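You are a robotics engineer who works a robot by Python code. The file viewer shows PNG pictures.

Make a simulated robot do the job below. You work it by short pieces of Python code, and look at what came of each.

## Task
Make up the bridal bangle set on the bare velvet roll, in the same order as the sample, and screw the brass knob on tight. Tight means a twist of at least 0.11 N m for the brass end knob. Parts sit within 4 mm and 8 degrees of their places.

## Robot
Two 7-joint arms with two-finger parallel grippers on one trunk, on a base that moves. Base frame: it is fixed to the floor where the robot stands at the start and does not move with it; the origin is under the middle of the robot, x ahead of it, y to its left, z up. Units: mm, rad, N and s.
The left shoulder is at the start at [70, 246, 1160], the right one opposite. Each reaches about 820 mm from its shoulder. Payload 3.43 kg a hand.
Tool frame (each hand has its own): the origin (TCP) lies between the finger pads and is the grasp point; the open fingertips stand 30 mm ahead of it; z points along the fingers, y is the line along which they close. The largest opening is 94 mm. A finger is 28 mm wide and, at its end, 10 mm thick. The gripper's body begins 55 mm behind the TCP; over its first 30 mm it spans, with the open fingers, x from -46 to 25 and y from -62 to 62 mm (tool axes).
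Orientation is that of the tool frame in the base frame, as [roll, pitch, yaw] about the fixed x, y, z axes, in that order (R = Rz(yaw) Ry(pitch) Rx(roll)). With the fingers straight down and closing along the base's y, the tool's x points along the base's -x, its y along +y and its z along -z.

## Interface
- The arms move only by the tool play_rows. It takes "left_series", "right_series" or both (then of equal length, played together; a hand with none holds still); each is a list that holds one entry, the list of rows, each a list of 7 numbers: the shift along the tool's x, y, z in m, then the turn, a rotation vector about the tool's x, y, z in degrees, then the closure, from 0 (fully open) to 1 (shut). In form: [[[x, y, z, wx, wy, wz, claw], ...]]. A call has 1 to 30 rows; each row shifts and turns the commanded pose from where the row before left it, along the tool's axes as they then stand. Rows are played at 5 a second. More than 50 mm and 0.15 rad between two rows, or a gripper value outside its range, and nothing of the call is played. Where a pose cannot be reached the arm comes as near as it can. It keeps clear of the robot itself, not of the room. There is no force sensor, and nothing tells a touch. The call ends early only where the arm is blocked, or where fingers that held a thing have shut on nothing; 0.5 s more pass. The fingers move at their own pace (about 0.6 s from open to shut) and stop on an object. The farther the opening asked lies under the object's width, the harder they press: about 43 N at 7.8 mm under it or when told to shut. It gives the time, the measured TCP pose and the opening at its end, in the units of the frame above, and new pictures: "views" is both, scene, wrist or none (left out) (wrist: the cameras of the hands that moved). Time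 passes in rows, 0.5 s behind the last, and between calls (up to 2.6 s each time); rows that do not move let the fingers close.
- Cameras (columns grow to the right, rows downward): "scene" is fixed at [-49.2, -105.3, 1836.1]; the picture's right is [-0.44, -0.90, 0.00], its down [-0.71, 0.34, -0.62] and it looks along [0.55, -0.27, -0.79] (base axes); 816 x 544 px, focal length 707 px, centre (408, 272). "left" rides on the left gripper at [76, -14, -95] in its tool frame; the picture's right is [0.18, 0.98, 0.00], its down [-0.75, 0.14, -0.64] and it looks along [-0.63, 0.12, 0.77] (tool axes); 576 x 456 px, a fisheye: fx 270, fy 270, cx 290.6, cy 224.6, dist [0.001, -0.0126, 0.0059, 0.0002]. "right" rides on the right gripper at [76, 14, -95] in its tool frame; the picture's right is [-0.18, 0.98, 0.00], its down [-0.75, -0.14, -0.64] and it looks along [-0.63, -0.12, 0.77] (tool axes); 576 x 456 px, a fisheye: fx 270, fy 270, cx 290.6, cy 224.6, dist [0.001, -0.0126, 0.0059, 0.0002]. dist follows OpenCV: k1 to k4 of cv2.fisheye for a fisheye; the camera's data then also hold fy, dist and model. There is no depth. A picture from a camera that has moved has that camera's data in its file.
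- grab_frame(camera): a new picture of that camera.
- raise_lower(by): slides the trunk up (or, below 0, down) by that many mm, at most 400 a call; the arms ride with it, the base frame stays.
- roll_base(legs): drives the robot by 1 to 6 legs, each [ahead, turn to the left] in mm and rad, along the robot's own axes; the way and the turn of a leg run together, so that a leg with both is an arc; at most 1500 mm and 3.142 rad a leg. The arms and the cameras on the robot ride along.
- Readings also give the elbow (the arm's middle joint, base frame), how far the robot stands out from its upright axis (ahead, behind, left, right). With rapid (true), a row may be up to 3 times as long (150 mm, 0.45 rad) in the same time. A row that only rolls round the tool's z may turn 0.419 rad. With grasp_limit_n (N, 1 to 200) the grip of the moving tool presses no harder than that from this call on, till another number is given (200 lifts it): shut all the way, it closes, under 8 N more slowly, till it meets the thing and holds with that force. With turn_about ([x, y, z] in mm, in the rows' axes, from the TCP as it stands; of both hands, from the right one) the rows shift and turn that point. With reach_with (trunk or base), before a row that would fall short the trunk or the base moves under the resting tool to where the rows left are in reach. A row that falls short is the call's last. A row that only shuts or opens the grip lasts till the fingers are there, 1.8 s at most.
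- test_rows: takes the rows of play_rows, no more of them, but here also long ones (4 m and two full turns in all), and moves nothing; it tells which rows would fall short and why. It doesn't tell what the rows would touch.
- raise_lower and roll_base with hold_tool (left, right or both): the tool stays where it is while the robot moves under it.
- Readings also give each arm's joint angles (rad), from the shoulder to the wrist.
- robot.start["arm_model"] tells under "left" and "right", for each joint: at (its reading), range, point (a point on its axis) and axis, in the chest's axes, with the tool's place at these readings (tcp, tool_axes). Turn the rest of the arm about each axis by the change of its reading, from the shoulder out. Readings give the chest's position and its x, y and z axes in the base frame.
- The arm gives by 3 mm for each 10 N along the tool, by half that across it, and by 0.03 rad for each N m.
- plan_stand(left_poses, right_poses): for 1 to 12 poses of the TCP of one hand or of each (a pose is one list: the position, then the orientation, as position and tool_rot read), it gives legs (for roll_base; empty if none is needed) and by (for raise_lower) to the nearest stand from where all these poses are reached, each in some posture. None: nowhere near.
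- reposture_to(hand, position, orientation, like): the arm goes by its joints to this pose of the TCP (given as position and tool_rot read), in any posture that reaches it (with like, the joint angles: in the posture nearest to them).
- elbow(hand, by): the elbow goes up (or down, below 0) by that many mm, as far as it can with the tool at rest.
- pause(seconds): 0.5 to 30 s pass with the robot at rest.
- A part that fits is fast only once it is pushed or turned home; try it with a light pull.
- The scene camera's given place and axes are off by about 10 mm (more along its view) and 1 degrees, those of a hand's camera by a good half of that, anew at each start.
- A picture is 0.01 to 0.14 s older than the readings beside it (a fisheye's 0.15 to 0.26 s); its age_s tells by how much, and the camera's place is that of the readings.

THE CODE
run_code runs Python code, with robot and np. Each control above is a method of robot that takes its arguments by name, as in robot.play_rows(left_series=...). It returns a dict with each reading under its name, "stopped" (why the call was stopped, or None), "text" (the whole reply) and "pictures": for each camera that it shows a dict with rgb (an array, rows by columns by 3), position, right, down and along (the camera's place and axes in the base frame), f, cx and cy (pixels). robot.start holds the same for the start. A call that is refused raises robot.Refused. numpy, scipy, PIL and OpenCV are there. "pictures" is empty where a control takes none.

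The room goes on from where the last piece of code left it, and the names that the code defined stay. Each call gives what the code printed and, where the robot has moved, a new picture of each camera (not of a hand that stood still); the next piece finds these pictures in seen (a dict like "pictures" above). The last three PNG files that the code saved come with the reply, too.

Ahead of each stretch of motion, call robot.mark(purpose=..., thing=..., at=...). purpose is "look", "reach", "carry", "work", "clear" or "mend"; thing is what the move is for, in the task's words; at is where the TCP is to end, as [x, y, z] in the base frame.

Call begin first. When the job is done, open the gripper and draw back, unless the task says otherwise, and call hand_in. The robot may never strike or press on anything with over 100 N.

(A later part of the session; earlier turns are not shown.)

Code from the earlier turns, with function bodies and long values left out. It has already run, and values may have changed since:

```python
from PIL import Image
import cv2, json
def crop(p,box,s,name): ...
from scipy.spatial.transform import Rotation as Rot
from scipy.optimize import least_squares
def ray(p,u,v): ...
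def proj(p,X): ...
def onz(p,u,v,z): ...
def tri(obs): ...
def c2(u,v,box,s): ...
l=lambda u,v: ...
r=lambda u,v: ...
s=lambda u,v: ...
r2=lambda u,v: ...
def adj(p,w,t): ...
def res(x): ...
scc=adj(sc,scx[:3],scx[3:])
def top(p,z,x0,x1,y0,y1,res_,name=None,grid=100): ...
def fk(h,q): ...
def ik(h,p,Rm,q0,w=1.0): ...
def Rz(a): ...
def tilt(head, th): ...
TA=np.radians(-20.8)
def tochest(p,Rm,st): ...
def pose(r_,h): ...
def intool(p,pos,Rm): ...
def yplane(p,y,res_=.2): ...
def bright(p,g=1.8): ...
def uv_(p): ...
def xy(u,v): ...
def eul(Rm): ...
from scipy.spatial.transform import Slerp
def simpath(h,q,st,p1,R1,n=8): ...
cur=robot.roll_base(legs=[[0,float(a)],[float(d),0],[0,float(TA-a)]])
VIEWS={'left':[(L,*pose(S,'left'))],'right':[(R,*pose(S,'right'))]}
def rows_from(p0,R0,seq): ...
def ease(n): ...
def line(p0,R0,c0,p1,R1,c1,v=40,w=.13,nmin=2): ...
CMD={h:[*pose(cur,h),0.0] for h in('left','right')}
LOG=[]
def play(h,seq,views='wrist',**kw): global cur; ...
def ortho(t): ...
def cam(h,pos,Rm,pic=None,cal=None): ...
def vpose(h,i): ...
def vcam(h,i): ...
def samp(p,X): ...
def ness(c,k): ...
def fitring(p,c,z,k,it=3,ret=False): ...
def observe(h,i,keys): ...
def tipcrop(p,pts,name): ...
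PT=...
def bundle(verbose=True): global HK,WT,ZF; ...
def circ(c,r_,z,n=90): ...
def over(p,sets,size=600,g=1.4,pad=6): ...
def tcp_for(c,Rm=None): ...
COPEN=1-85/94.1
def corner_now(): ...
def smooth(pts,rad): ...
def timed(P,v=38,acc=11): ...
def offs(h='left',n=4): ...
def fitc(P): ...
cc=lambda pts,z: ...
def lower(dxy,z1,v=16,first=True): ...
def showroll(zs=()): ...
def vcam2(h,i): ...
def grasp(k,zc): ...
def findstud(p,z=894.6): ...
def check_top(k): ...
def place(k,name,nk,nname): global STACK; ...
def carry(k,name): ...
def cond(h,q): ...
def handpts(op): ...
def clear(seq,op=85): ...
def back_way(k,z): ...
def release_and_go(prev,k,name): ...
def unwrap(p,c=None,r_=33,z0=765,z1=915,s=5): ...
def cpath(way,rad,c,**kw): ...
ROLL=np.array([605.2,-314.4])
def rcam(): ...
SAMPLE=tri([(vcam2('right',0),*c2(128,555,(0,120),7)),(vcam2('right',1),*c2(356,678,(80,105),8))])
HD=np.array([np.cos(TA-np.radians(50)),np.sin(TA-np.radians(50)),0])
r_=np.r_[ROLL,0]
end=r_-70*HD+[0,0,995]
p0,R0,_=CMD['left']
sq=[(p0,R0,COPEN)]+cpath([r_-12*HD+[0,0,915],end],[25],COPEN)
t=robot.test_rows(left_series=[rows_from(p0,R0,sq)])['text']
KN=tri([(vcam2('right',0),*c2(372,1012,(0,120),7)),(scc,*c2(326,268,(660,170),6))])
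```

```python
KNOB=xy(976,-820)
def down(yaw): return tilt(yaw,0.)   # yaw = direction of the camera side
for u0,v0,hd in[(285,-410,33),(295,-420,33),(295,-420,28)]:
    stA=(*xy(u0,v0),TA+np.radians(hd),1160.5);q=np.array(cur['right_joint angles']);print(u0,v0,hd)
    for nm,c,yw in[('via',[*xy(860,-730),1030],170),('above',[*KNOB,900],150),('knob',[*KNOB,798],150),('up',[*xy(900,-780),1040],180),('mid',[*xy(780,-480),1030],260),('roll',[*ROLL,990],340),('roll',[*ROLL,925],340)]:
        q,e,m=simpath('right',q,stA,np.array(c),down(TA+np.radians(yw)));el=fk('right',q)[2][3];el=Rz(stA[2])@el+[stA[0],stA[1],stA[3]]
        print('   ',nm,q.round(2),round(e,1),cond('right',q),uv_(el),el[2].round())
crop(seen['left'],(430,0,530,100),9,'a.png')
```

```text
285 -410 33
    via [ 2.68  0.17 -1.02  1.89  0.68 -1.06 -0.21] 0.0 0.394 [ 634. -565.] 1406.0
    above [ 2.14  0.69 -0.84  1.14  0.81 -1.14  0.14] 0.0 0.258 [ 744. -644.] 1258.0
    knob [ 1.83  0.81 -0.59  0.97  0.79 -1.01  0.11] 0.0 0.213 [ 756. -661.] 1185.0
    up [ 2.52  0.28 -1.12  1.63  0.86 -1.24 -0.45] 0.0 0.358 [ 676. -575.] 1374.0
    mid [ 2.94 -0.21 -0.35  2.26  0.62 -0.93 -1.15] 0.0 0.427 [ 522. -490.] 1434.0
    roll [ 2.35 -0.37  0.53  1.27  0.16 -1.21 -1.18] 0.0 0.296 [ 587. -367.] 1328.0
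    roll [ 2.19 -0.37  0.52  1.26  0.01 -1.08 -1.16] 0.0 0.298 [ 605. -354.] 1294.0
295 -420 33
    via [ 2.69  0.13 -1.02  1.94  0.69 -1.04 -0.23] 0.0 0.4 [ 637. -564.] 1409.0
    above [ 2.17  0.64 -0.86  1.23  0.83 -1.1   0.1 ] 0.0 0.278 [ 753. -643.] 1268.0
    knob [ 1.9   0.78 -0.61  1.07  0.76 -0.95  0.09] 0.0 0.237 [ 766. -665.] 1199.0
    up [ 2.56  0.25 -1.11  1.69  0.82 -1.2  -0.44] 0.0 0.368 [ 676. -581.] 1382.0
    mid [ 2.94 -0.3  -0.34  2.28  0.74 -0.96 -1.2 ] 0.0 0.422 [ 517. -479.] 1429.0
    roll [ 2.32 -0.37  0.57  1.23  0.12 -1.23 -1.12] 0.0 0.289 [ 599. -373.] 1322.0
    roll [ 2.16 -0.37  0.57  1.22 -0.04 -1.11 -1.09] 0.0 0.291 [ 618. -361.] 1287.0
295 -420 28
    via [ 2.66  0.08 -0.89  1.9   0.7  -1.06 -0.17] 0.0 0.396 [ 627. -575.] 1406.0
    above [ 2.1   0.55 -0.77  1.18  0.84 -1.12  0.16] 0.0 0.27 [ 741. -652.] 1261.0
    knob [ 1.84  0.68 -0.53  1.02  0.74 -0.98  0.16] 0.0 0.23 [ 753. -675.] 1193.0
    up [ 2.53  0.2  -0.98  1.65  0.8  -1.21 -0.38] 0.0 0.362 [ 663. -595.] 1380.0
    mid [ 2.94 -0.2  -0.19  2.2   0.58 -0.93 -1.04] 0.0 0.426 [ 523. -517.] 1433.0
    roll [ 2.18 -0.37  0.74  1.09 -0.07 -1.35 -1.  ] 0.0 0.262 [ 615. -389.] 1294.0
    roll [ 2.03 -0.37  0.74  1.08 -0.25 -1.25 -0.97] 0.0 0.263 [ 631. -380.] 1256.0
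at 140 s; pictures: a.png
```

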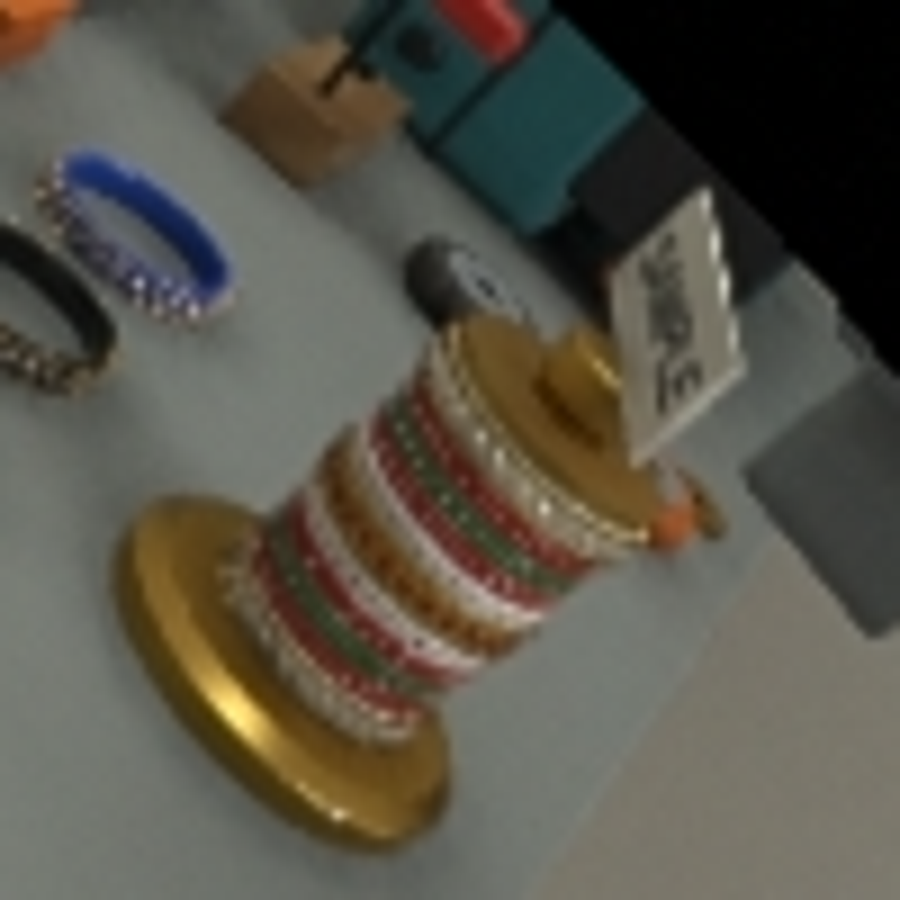

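```python
here=np.array([161.1,-160.5]);h0=-.354
tgt=xy(292,-396);h1=TA+np.radians(44);dv=tgt-here;a=np.arctan2(dv[1],dv[0])
rel=Rz(-h0)@np.r_[np.array(cur['right_position'][:2])-here,0]
robot.mark(purpose='reach',thing='brass end knob',at=[*KNOB.round().tolist(),798])
cur=robot.roll_base(legs=[[0,float(a-h0)],[float(np.hypot(*dv)),0],[0,float(h1-a)]])
print(cur['text'])
for h in CMD: CMD[h]=[*pose(cur,h),CMD[h][2]];print(h,uv_(CMD[h][0]))
LOG.clear()
```

```text
time: 150.4
left_position: [489.1, -235.7, 1025.5]
left_tool_rot: [3.139, -0.844, -0.475]
left_opening: 85.1
left_joint angles: [2.784, 0.475, 0.365, 2.471, -0.3, 0.197, 2.505]
left_elbow: [165.7, -55.2, 1394.1]
right_position: [604.3, -609.7, 1042.6]
right_tool_rot: [3.141, 0.0, -2.736]
right_opening: 94.2
right_joint angles: [2.96, -0.33, -0.351, 2.265, 0.763, -1.021, -0.367]
right_elbow: [335.9, -561.3, 1427.2]
trunk travel left (down, up): [-739.0, 101.0]
robot x, y, heading: [140.0, -470.1, 0.409]
stands out: [478.0, 272.0, 441.0, 376.0]
chest position: [135.4, -469.2, 1159.2]
chest axes: [[0.9187, 0.395, -0.0001], [-0.395, 0.9187, 0.0003], [0.0002, -0.0003, 1.0]]
left [541. -47.]
right [ 781. -355.]
at 150 s; pictures: scene, right, left
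```

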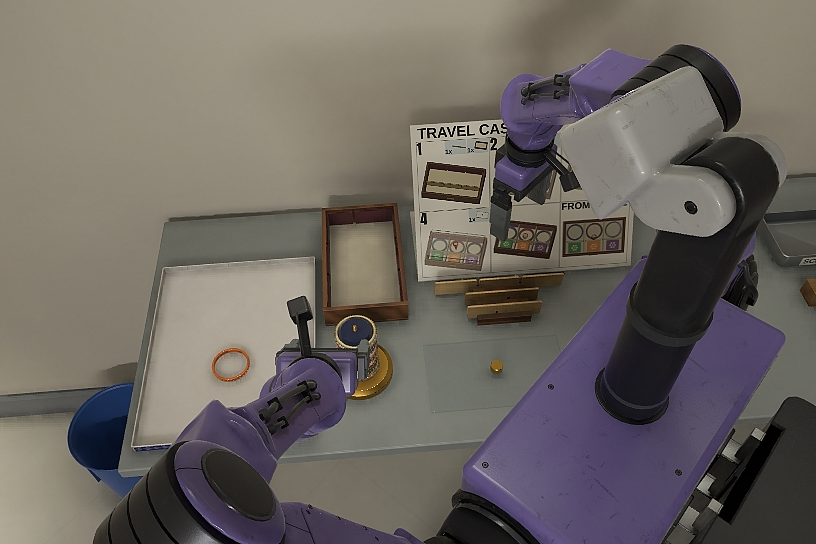

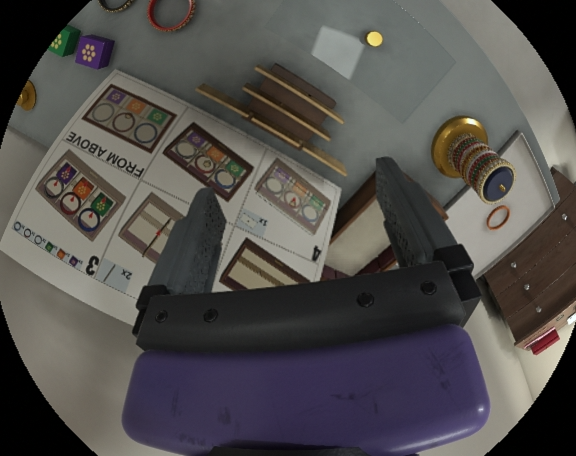

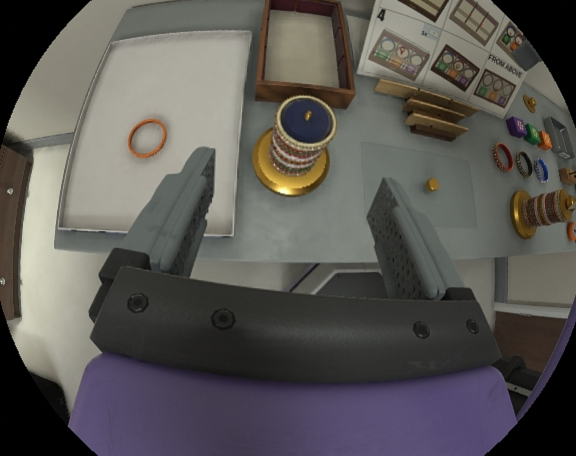

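```python
for h in VIEWS: VIEWS[h].append((seen[h],*pose(cur,h)))
pl,pr=vcam('left',-1),vcam('right',-1)
print(proj(pl,[*ROLL,894.6]),proj(pr,[*ROLL,894.6]),proj(pr,PT['lid']),proj(pl,[*KNOB,763]),proj(pr,[*KNOB,763]))
Image.fromarray(np.hstack([over(p,[circ(KNOB,33,763,40),circ(KNOB,12,783,20)],400) for p in(pl,pr,vcam2('left',1),vcam2('right',0))])).save('a.png')
X=tri([(pr,0,248),(vcam2('right',0),73,364)]);print('poster corner',X,uv_(X[0]))
def path(h,way,rad,R1,c1,frac=1.1,rotz=None,**kw):
    p0,R0,c0=CMD[h];P,s=timed(smooth([p0]+list(way),rad),**kw);s=np.clip(s*frac,0,1)
    Rs=Slerp([0,1],Rot.from_matrix([R0,R1]))(s).as_matrix()
    return [(p,Rm,c0+(c1-c0)*a) for p,Rm,a in zip(P,Rs,s)]
RK=down(TA+np.radians(170))
sqR=path('right',[[*xy(870,-740),1035],[*KNOB,930],[*KNOB,865]],[110,50],RK,1-50/94.2)
hL=TA+np.radians(-10);RL=tilt(hL,np.radians(85));pL=np.r_[ROLL-100*np.array([np.cos(hL),np.sin(hL)]),830]
def lineN(p0,R0,c0,p1,R1,c1,n):
    s=.5*np.linspace(0,1,n+1)[1:]+.5*ease(n);sl=Slerp([0,1],Rot.from_matrix([R0,R1]))
    return [(p0+(p1-p0)*a,sl(min(a,1)).as_matrix(),c0+(c1-c0)*a) for a in s]
sqL=lineN(*CMD['left'],pL,RL,COPEN,len(sqR))
print(len(sqR),uv_(pL),clear(sqL))
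print(robot.test_rows(left_series=[rows_from(*CMD['left'][:2],sqL)],right_series=[rows_from(*CMD['right'][:2],sqR)])['text'])
print(robot.test_rows(right_series=[rows_from(*CMD['right'][:2],sqR+[(np.r_[KNOB,795],RK,.5)])])['text'])
stA=(135.4,-469.2,.406,1159.5)
for h,p,Rm in[('left',pL,RL),('right',np.r_[KNOB,798],RK)]:
    q,e,m=simpath(h,np.array(cur[h+'_joint angles']),stA,p,Rm,12);pts=fk(h,q)[2]@Rz(stA[2]).T+[stA[0],stA[1],stA[3]];print(h,q.round(2),e,m,[(uv_(x),x[2].round()) for x in pts[[3,5]]])
```

```text
[[308.82735563 112.67451144]] [[503.71684716 188.81680574]] [[375.51735183  38.05931736]] [[528.32834403 103.9444238 ]] [[28.33994637 93.24219901]]
poster corner (array([ 725. , -930. , 1023.6]), [np.float64(0.1), np.float64(0.1)]) [1008. -612.]
20 [579. -62.] (np.float64(53.4), np.float64(163.8))
every row is in reach
every row is in reach
left [ 1.49  0.59  0.6   1.93 -1.59  1.17  2.3 ] 0.0036603726951909294 0.3198538287188749 [(array([248., 112.]), np.float64(1115.0)), (array([393., -29.]), np.float64(847.0))]
right [ 2.12  1.15 -0.77  1.    0.61 -0.97 -0.31] 0.007510003626137515 0.631411107225277 [(array([ 773., -648.]), np.float64(1193.0)), (array([ 976., -820.]), np.float64(988.0))]
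at 150 s; pictures: scene, a.png
```

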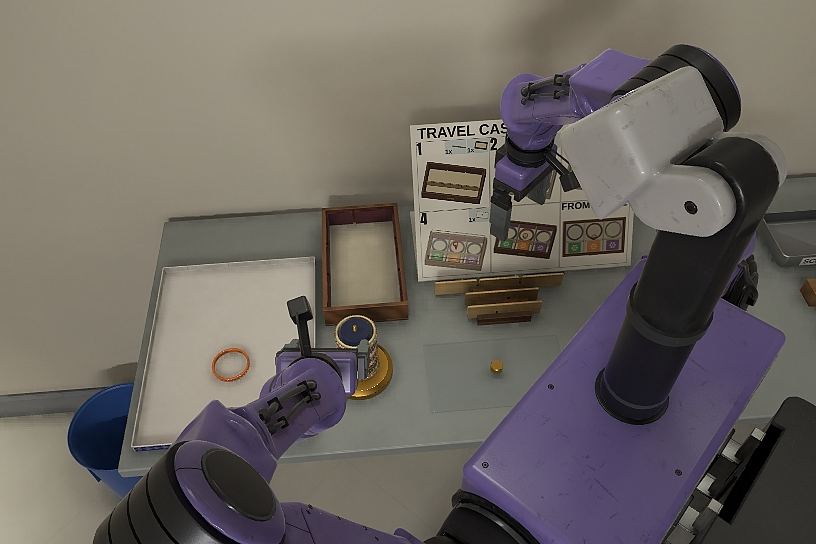

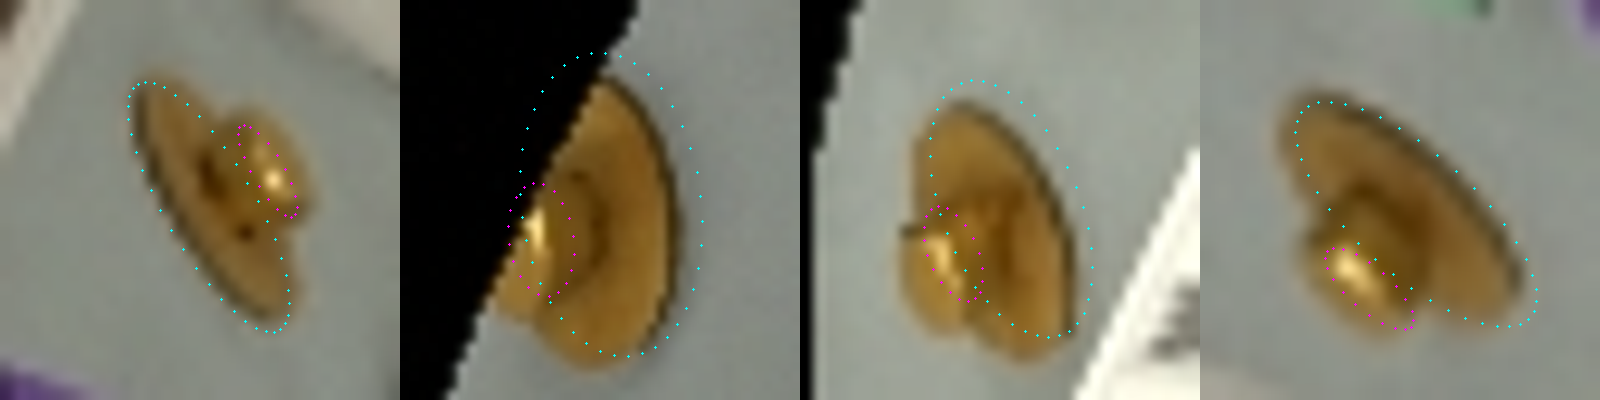

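```python
KNOB=xy(980,-825)
sqR=path('right',[[*xy(870,-740),1035],[*KNOB,930],[*KNOB,865]],[110,50],RK,1-50/94.2)
sqL=lineN(*CMD['left'],pL,RL,COPEN,len(sqR))
robot.mark(purpose='reach',thing='brass end knob',at=[*KNOB.round().tolist(),798])
cur=robot.play_rows(left_series=[rows_from(*CMD['left'][:2],sqL)],right_series=[rows_from(*CMD['right'][:2],sqR)],views='wrist')
print(cur['text'])
CMD['left']=list(sqL[-1]);CMD['right']=list(sqR[-1])
for h in VIEWS: VIEWS[h].append((cur['pictures'][h],*pose(cur,h)));print(h,pose(cur,h)[0]-CMD[h][0])
pr=vcam('right',-1);Image.fromarray(over(pr,[circ(KNOB,33,763,60),circ(KNOB,12,783,30)],900,1.3,14)).save('a.png')
```

```text
time: 155.8
left_position: [520.6, -263.6, 829.3]
left_tool_rot: [-3.102, -1.485, -0.577]
left_opening: 85.1
left_joint angles: [1.477, 0.599, 0.618, 1.923, -1.592, 1.152, 2.295]
left_elbow: [270.5, 17.6, 1113.0]
right_position: [623.4, -1118.4, 865.7]
right_tool_rot: [3.138, -0.002, 2.604]
right_opening: 49.9
right_joint angles: [2.25, 1.005, -1.037, 1.077, 0.817, -1.105, -0.349]
right_elbow: [505.0, -857.6, 1235.2]
left joints allow a turn about the tool's z of: [5.236, -0.698]
right joints allow a turn about the tool's z of: [3.491, -2.967]
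trunk travel left (down, up): [-739.0, 101.0]
robot x, y, heading: [140.0, -470.1, 0.407]
stands out: [496.0, 272.0, 473.0, 840.0]
chest position: [136.3, -469.4, 1161.2]
chest axes: [[0.919, 0.3943, -0.0001], [-0.3943, 0.919, 0.0002], [0.0002, -0.0001, 1.0]]
left [ 1.29598969 -0.40428649 -0.7       ]
right [0.23408112 0.83600619 0.7       ]
at 156 s; pictures: scene, right, left, a.png
```

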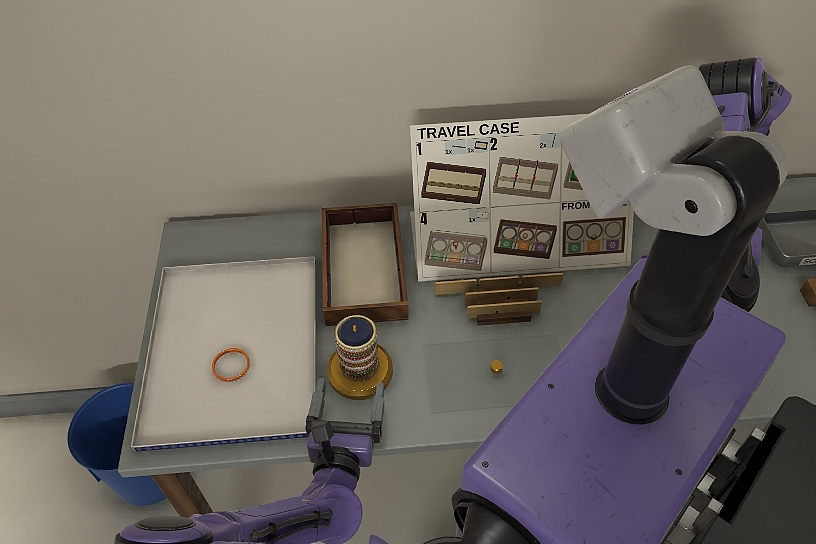

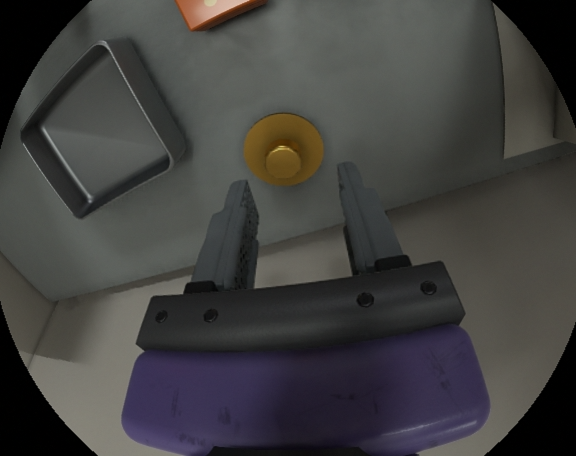

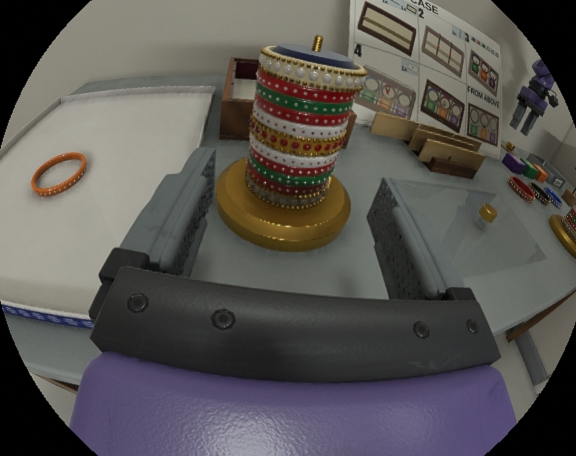

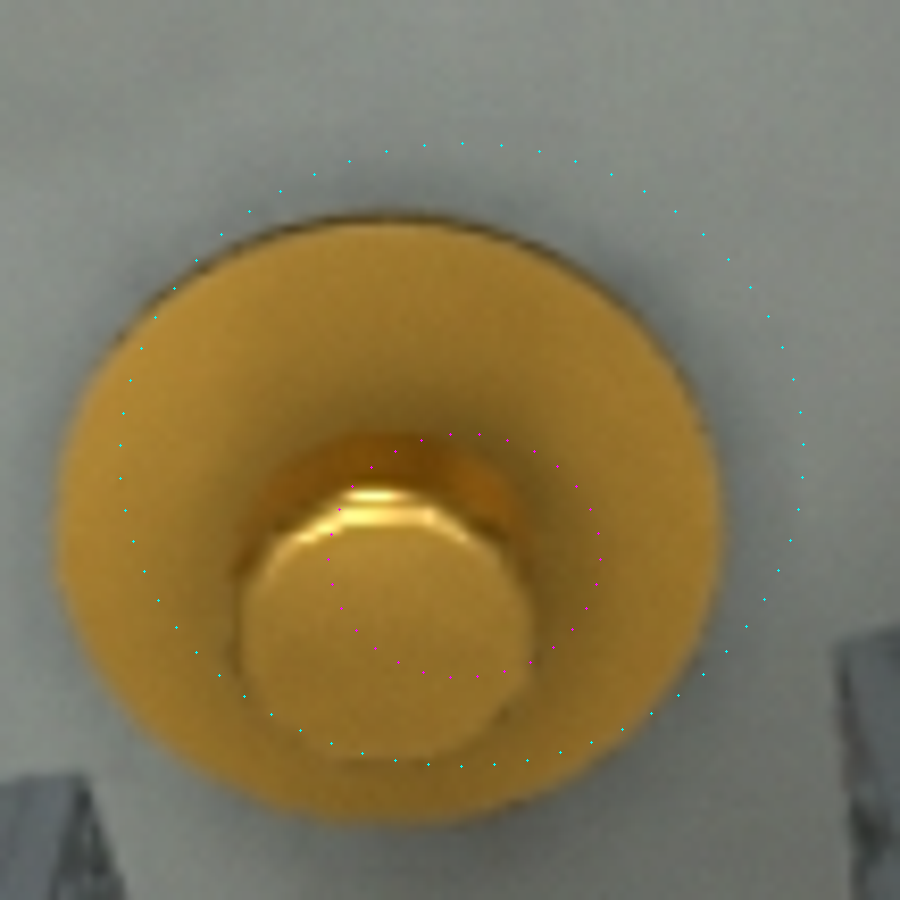

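```python
def disc_pts(p,c,z,r0=26,r1=42):
    an=np.linspace(0,2*np.pi,120,endpoint=False);rs=np.arange(r0,r1,.1)
    X=np.stack([c[0]+np.outer(np.cos(an),rs),c[1]+np.outer(np.sin(an),rs),np.full((len(an),len(rs)),float(z))],-1)
    cc=samp(p,X);w=cc[...,2];g=np.gradient(cv2.GaussianBlur(w,(0,1),sigmaX=4,sigmaY=.01),axis=1);j=g.argmax(1)
    return X[np.arange(len(an)),j],an
def fitdisc(p,c,z,th=3.):
    c=np.array(c[:2],float)
    for rr in((20,46),(28,37)):
        P,an=disc_pts(p,c,z,*rr);o=p['position']
        near=((o[:2]-P[:,:2])*np.c_[np.cos(an),np.sin(an)]).sum(1)>0
        P2=o+(P-o)*((z-th-o[2])/(z-o[2]));P=np.where(near[:,None],P2,P)
        f=least_squares(lambda x:np.hypot(*(P[:,:2]-x[:2]).T)-x[2],[*c,32],loss='cauchy',f_scale=.4 if rr[0]>25 else 2);c=f.x[:2]
    return f.x.round(2),(abs(f.fun)<.6).mean().round(2)
for z in(760,763,766): print(z,fitdisc(pr,KNOB,z))
KNOB=fitdisc(pr,KNOB,763)[0][:2]
pl=vcam('left',-1)
Image.fromarray(np.hstack([unwrap(pl,r_=58,z0=745,z1=895),unwrap(pl,r_=34),unwrap(pl,r_=24),unwrap(pl,r_=3)])).save('b.png')
robot.mark(purpose='reach',thing='brass end knob',at=[*KNOB.round().tolist(),797])
p0=CMD['right'][0];d=np.r_[KNOB,820]-vpose('right',-1)[0]
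play('right',line(*CMD['right'],p0+d,RK,CMD['right'][2],v=18))
pr2=vcam('right',-1)
for z in(760,763,766): print(z,fitdisc(pr2,KNOB,z))
Image.fromarray(np.hstack([over(p,[circ(KNOB,32.5,763,60),circ(KNOB,14,763,30),circ(KNOB,13,783,30)],700,1.3,10) for p in(pr,pr2)])).save('a.png')
```

```text
760 (array([  624.73, -1130.24,    33.4 ]), np.float64(0.81))
763 (array([  623.79, -1129.29,    32.91]), np.float64(0.82))
766 (array([  622.84, -1128.33,    32.41]), np.float64(0.82))
right t 157.0 pos [  623.8 -1131.1   818.2] err [ 0.3 -0.5 -1.9] rot err [ 0.0051  0.0016 -0.    ] open 49.9 q [2.066, 1.141, -0.82, 0.911, 0.745, -1.086, -0.309]
760 (array([  624.25, -1131.36,    32.62]), np.float64(0.7))
763 (array([  623.09, -1130.36,    32.02]), np.float64(0.68))
766 (array([  621.94, -1129.34,    31.44]), np.float64(0.68))
at 157 s; pictures: scene, right, b.png, a.png
```

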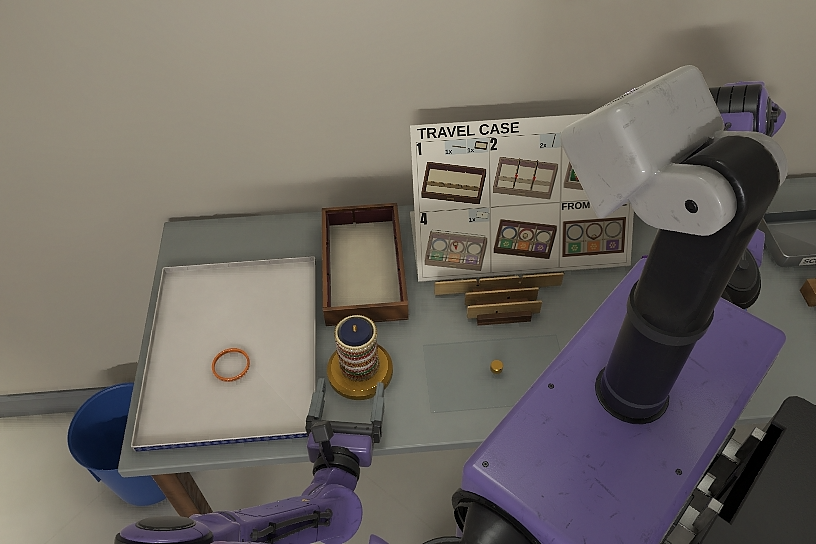

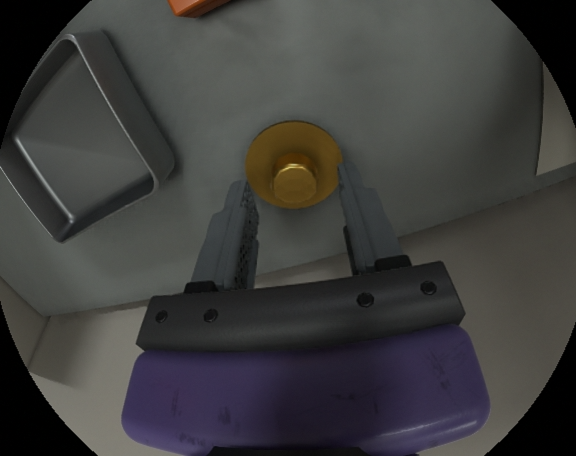

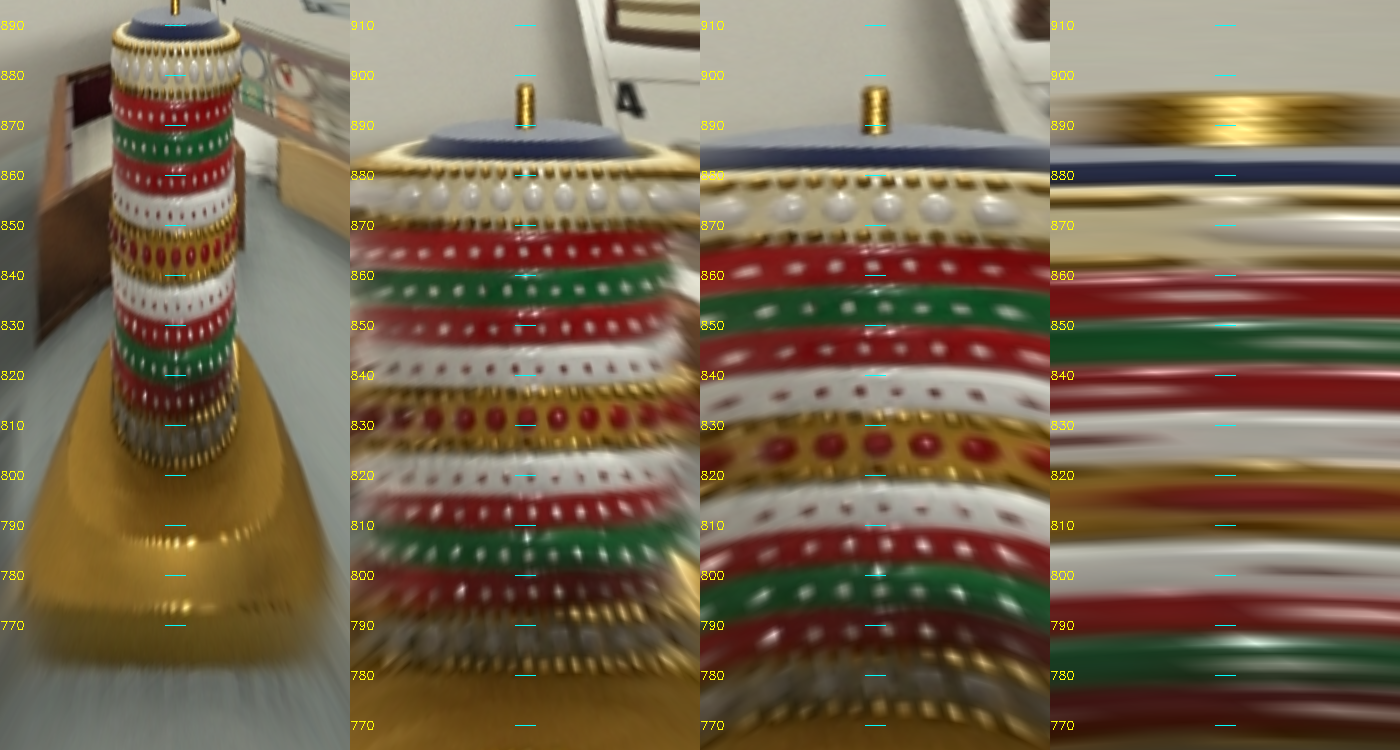

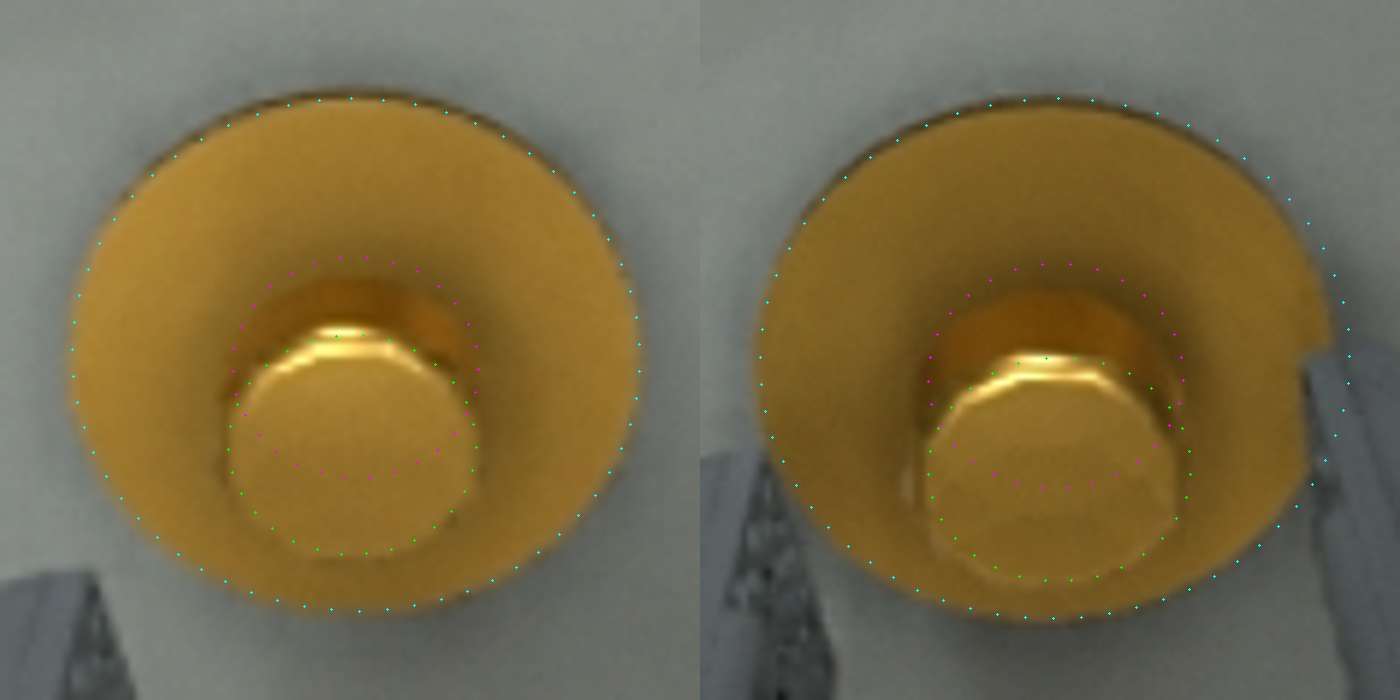

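```python
def fresh(h):
    pic=robot.grab_frame(camera=h)['pictures'][h];VIEWS[h].append((pic,*pose(cur,h)));return vcam(h,-1)
pr3=fresh('right');print(vpose('right',-1)[0],VIEWS['right'][-1][0]['position'],VIEWS['right'][-2][0]['position'])
def disc_pts(p,c,z,r0=26,r1=42):
    an=np.linspace(0,2*np.pi,120,endpoint=False);rs=np.arange(r0,r1,.1)
    X=np.stack([c[0]+np.outer(np.cos(an),rs),c[1]+np.outer(np.sin(an),rs),np.full((len(an),len(rs)),float(z))],-1)
    w=samp(p,X)[...,2];lo=w.min(1,keepdims=True);hi=w[:,-8:].mean(1,keepdims=True);j=np.clip((w<(lo+hi)/2).sum(1),0,len(rs)-1)
    return X[np.arange(len(an)),j],an
for z in(757,760,763,766): print(z,fitdisc(pr,KNOB,z),fitdisc(pr2,KNOB,z),fitdisc(pr3,KNOB,z))
pos,Rm=vpose('right',-1);pt=intool(pr3,pos,Rm)
def tooltop(pt,z,hw=40,s=9,g=1.7):
    xs=np.arange(hw,-hw,-1/s);ys=np.arange(-hw,hw,1/s);Y,X=np.meshgrid(ys,xs)
    im=np.clip(samp(pt,np.stack([X,Y,np.full(X.shape,float(z))],-1))*g,0,255).astype(np.uint8).copy()
    c=int(hw*s);cv2.drawMarker(im,(c,c),(255,0,0),0,12)
    for r_ in(14,32.5):
        for a in np.arange(0,360,15): cv2.circle(im,(int(c+r_*s*np.cos(np.radians(a))),int(c+r_*s*np.sin(np.radians(a)))),1,(0,255,255),-1)
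    return im
Image.fromarray(np.hstack([tooltop(pt,pos[2]-763),tooltop(pt,pos[2]-783)])).save('a.png')
pl=fresh('left');crop(pl,(480,50,576,190),7,'b.png')
```

```text
[  624.43041319 -1130.77519056   818.6155533 ] [  567.3 -1079.8   914.4] [  567.3 -1079.8   914.4]
757 (array([  625.52, -1131.28,    33.83]), np.float64(0.99)) (array([  625.69, -1132.51,    33.45]), np.float64(0.85)) (array([  625.71, -1132.53,    33.47]), np.float64(0.85))
760 (array([  624.6 , -1130.33,    33.37]), np.float64(0.99)) (array([  624.5 , -1131.5 ,    32.87]), np.float64(0.83)) (array([  624.54, -1131.52,    32.9 ]), np.float64(0.84))
763 (array([  623.66, -1129.37,    32.92]), np.float64(0.99)) (array([  623.35, -1130.49,    32.32]), np.float64(0.82)) (array([  623.39, -1130.51,    32.34]), np.float64(0.83))
766 (array([  622.71, -1128.4 ,    32.46]), np.float64(0.99)) (array([  622.21, -1129.47,    31.76]), np.float64(0.86)) (array([  622.26, -1129.51,    31.8 ]), np.float64(0.87))
at 157 s; pictures: a.png, b.png
```

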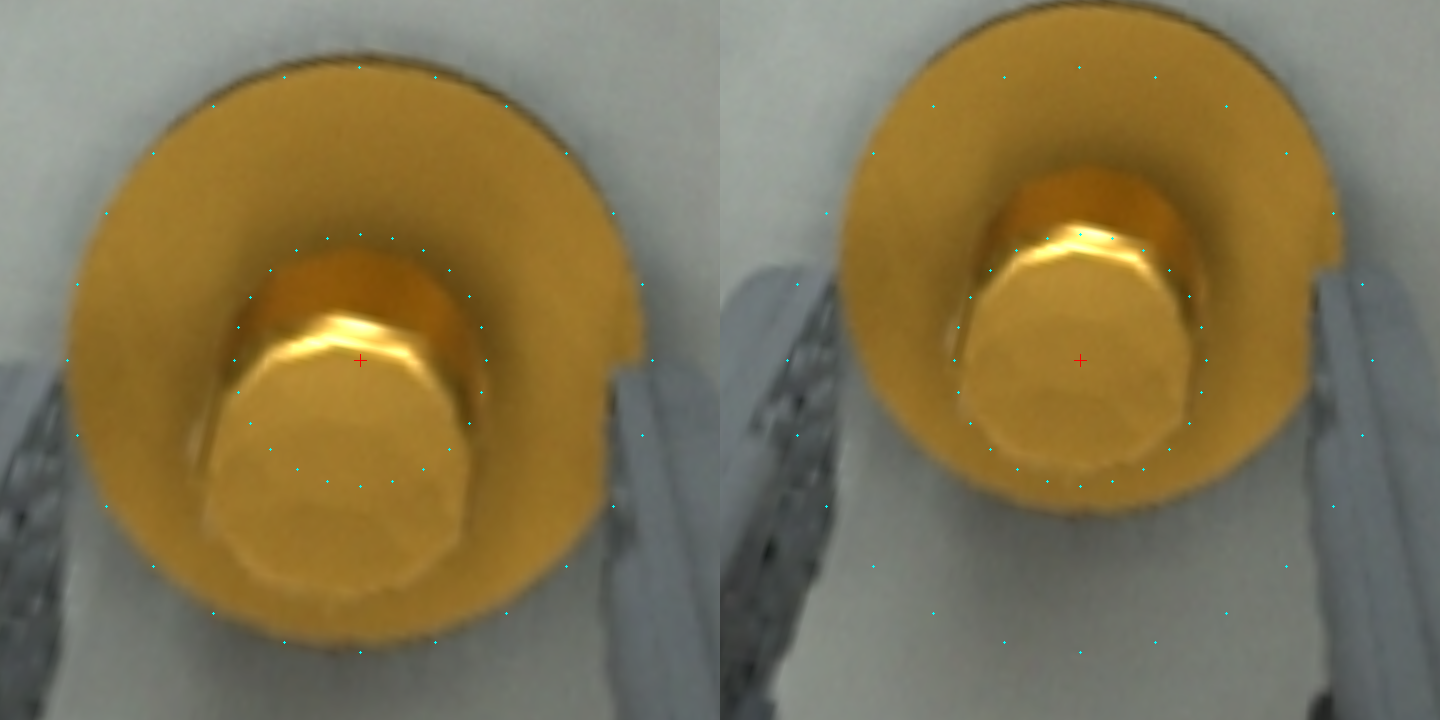

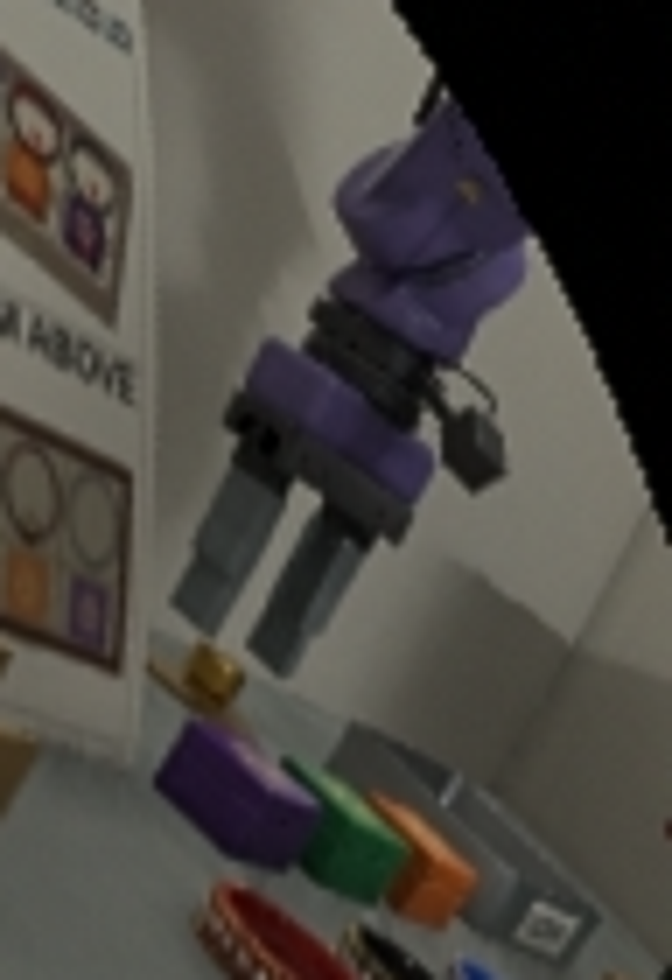

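```python
p0,R0,c0=CMD['right'];pos,Rm=vpose('right',-1)
d=Rm@np.array([.4,-.4,0]);d[2]=798.5-pos[2]
R1=R0@Rz(np.radians(13))
sq=line(p0,R0,c0,p0+d,R1,c0,v=8,nmin=4);sq+=[(p0+d,R1,c0),(p0+d,R1,1.)]
play('right',sq,grasp_limit_n=20)
pr=fresh('right');pos,Rm=vpose('right',-1);pt=intool(pr,pos,Rm);ZG=pos[2];IG=len(VIEWS['right'])-1
for z in(760,763,766):
    f=fitdisc(pr,KNOB,z);print(z,f,(Rm.T@(np.r_[f[0][:2],z]-pos)).round(2))
Image.fromarray(np.hstack([tooltop(pt,pos[2]-763),tooltop(pt,pos[2]-783)])).save('a.png')
```

```text
right t 159.9 pos [  622.6 -1131.3   800. ] err [-0.4 -0.6 -0. ] rot err [ 0.0011  0.0003 -0.0021] open 28.4 q [1.95, 1.169, -0.714, 0.869, 0.75, -1.066, -0.087]
760 (array([  623.2 , -1130.55,    31.75]), np.float64(0.48)) [ 0.81 -0.12 40.16]
763 (array([  622.25, -1129.33,    31.44]), np.float64(0.54)) [ 2.35  0.1  37.16]
766 (array([  621.47, -1128.22,    30.92]), np.float64(0.6)) [ 3.68  0.36 34.16]
at 160 s; pictures: scene, right, a.png
```

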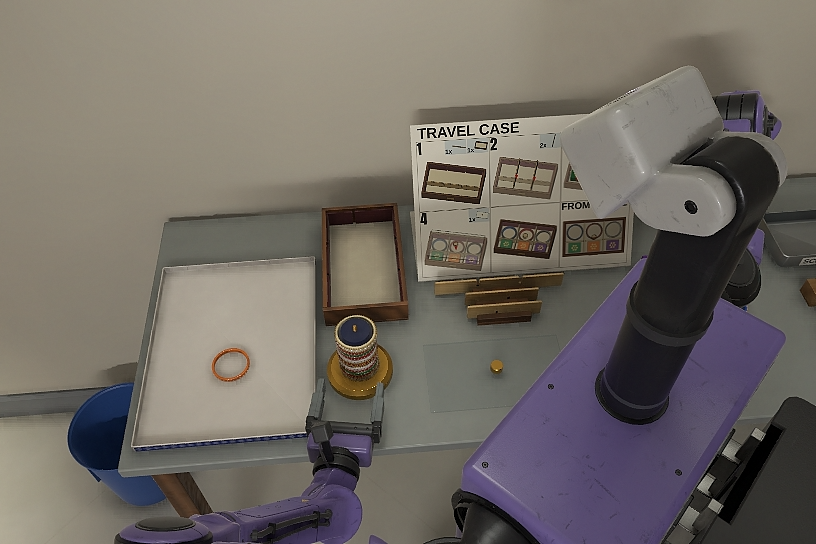

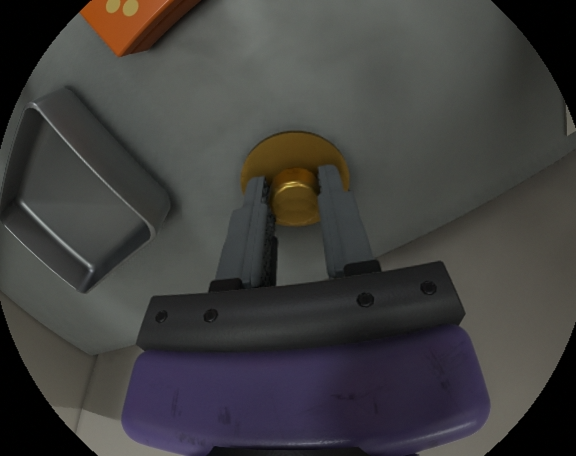

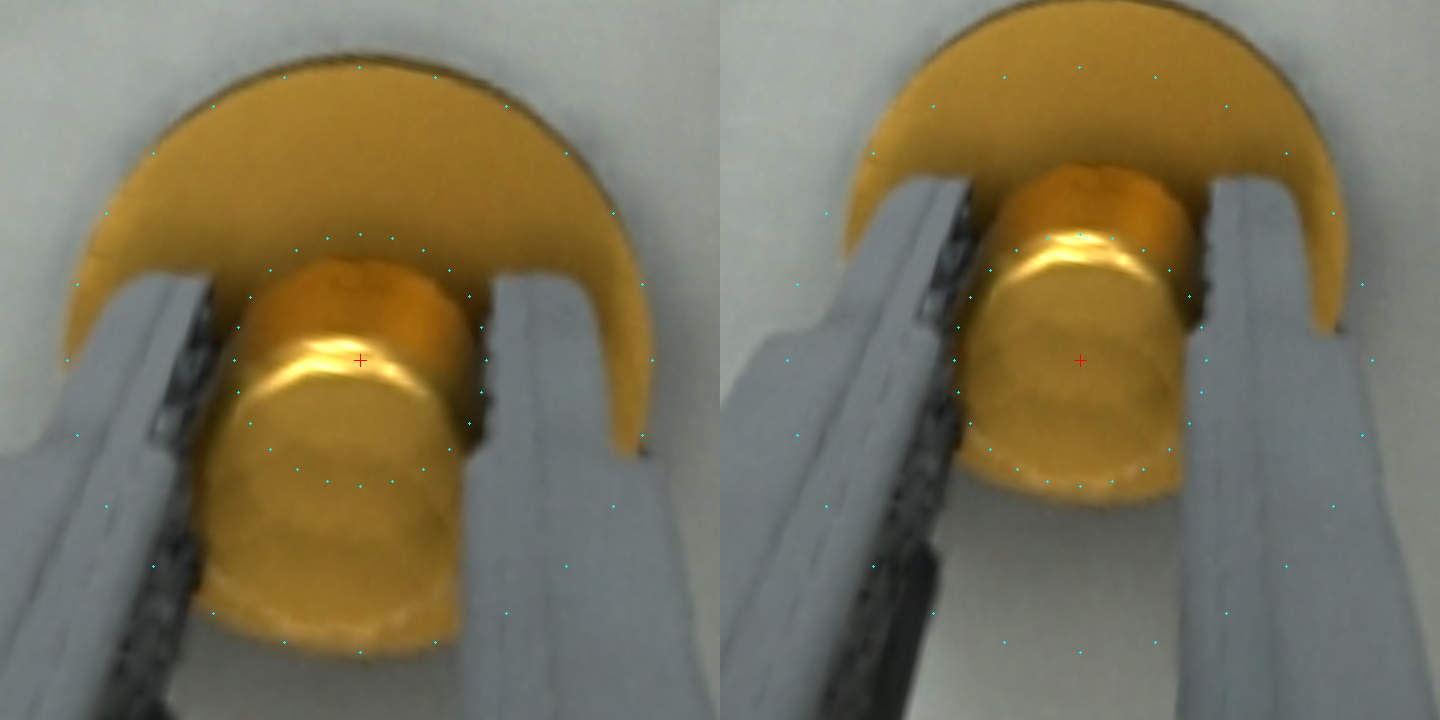

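```python
def yaw_of(Rm): return np.arctan2(Rm[1,0],Rm[0,0])
def carry_seq(dyaw,zend,n=30):
    p0,R0,c0=CMD['right'];P=smooth([p0,[*p0[:2],880],[*xy(850,-730),1020],[*xy(730,-330),1020],[*ROLL,1005],[*ROLL,zend]],[55,120,150,25])
    s=np.r_[0,np.cumsum(np.linalg.norm(np.diff(P,axis=0),axis=1))];i=np.arange(n)
    st_=np.minimum(1,np.minimum((i+.6)/5,(n-i-.6)/8));ss=np.cumsum(st_)*s[-1]/st_.sum()
    w=np.minimum(1,np.minimum((i+.3)/2,(n-i-.3)/1.5));a=np.cumsum(w)/w.sum()*dyaw
    print('max step',np.diff(ss).max(),np.diff(a).max())
    return [(np.array([np.interp(x,s,P[:,j]) for j in range(3)]),Rz(y)@R0,1.) for x,y in zip(ss,a)]
sq=carry_seq(4.15,975)
q=np.array(cur['right_joint angles'])
for j,(p,Rm,_) in enumerate(sq):
    q,e=ik('right',*tochest(p,Rm,stA),q)
    if j%4==1: print(j,uv_(p),p[2].round(),q.round(2),round(e,1))
print(robot.test_rows(right_series=[rows_from(*CMD['right'][:2],sq)])['text'])
```

```text
max step 41.46669823004254 0.1468160377358494
1 [ 984. -836.] 818.0 [ 2.06  1.14 -0.82  0.92  0.76 -1.08 -0.21] 0.0
5 [ 938. -799.] 928.0 [ 2.55  0.76 -1.25  1.44  0.75 -1.03 -0.9 ] 0.0
9 [ 846. -692.] 1010.0 [ 2.81  0.25 -1.28  2.05  0.59 -0.92 -1.41] 0.0
13 [ 792. -537.] 1020.0 [ 2.88 -0.17 -0.92  2.41  0.68 -0.88 -1.7 ] 0.0
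17 [ 746. -377.] 1019.0 [ 2.94 -0.37 -0.36  2.39  0.86 -0.93 -1.82] 14.7
21 [ 706. -216.] 1013.0 [ 2.86 -0.04  0.24  2.11  0.18 -0.87 -1.38] 0.0
25 [681. -97.] 1005.0 [ 2.57 -0.1   0.45  1.71  0.07 -1.03 -1.62] 0.0
29 [677. -79.] 975.0 [ 2.4  -0.02  0.57  1.65 -0.19 -1.03 -1.94] 0.0
right hand would fall short: row 17, 18, 19 (row 17: the arm would meet the robot's body; short by 29.0 mm and 0.105 rad; another posture of the arm reaches the last pose; with reach_with the robot looks for a place from which the rows are in reach)
at 160 s; pictures: scene
```

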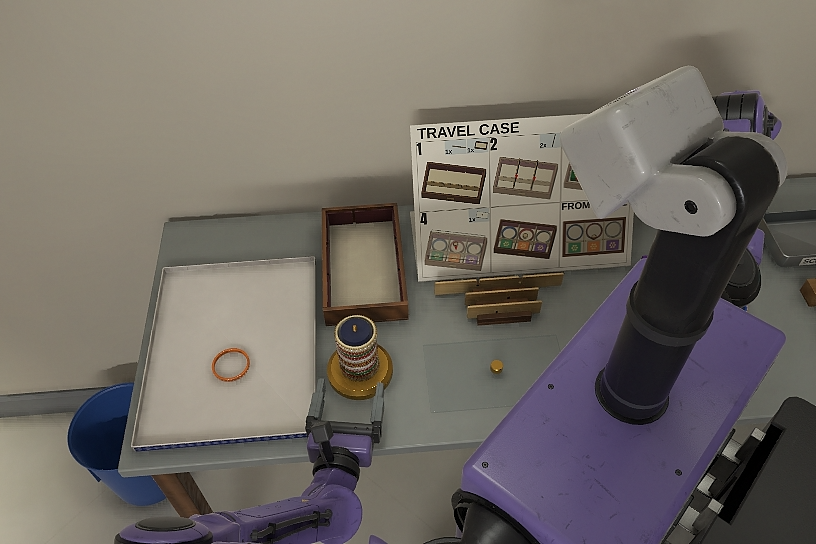

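```python
def carry_seq(dyaw,zend,n=30):
    p0,R0,c0=CMD['right'];P=smooth([p0,[*p0[:2],875],[*xy(865,-720),990],[*xy(820,-310),990],[*ROLL,985],[*ROLL,zend]],[55,120,150,20])
    s=np.r_[0,np.cumsum(np.linalg.norm(np.diff(P,axis=0),axis=1))];i=np.arange(n)
    st_=np.minimum(1,np.minimum((i+.6)/5,(n-i-.6)/8));ss=np.cumsum(st_)*s[-1]/st_.sum()
    w=np.minimum(1,np.minimum((i+.1)/2,(n-i-.3)/1.5));a=np.cumsum(w)/w.sum()*dyaw
    print('max step',np.diff(ss).max(),np.diff(a).max())
    return [(np.array([np.interp(x,s,P[:,j]) for j in range(3)]),Rz(y)@R0,1.) for x,y in zip(ss,a)]
sq=carry_seq(4.15,962)
t=robot.test_rows(right_series=[rows_from(*CMD['right'][:2],sq)])['text'];print(t)
assert 'every row' in t
LREF=fresh('left')
robot.mark(purpose='carry',thing='brass end knob',at=[*ROLL.round().tolist(),930])
play('right',sq);print(cur['text'])
pl=fresh('left');pr=fresh('right');crop(pl,(240,0,400,110),7,'a.png');crop(pr,(220,70,370,240),6,'b.png')
```

```text
max step 40.40510618010137 0.1478622327790977
every row is in reach
right t 166.4 pos [ 606.  -313.5  961.9] err [ 0.8  0.9 -0.1] rot err [ 0.0025 -0.0035  0.0021] open 28.4 q [2.435, -0.134, 0.466, 1.648, -0.024, -0.953, -2.094]
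time: 166.4
left_position: [520.6, -263.4, 829.2]
left_tool_rot: [-3.105, -1.482, -0.576]
left_opening: 85.1
left_joint angles: [1.48, 0.599, 0.616, 1.927, -1.59, 1.152, 2.295]
left_elbow: [268.9, 17.2, 1113.1]
right_position: [606.0, -313.5, 961.9]
right_tool_rot: [-3.14, -0.004, 0.246]
right_opening: 28.4
right_joint angles: [2.435, -0.134, 0.466, 1.648, -0.024, -0.953, -2.094]
right_elbow: [464.0, -541.9, 1357.4]
right joints allow a turn about the tool's z of: [0.524, -2.269]
trunk travel left (down, up): [-739.0, 101.0]
robot x, y, heading: [140.0, -470.1, 0.407]
stands out: [595.0, 272.0, 473.0, 309.0]
chest position: [135.9, -469.2, 1158.3]
chest axes: [[0.919, 0.3943, -0.0002], [-0.3943, 0.919, 0.0], [0.0002, 0.0001, 1.0]]
at 166 s; pictures: scene, right, a.png, b.png
```

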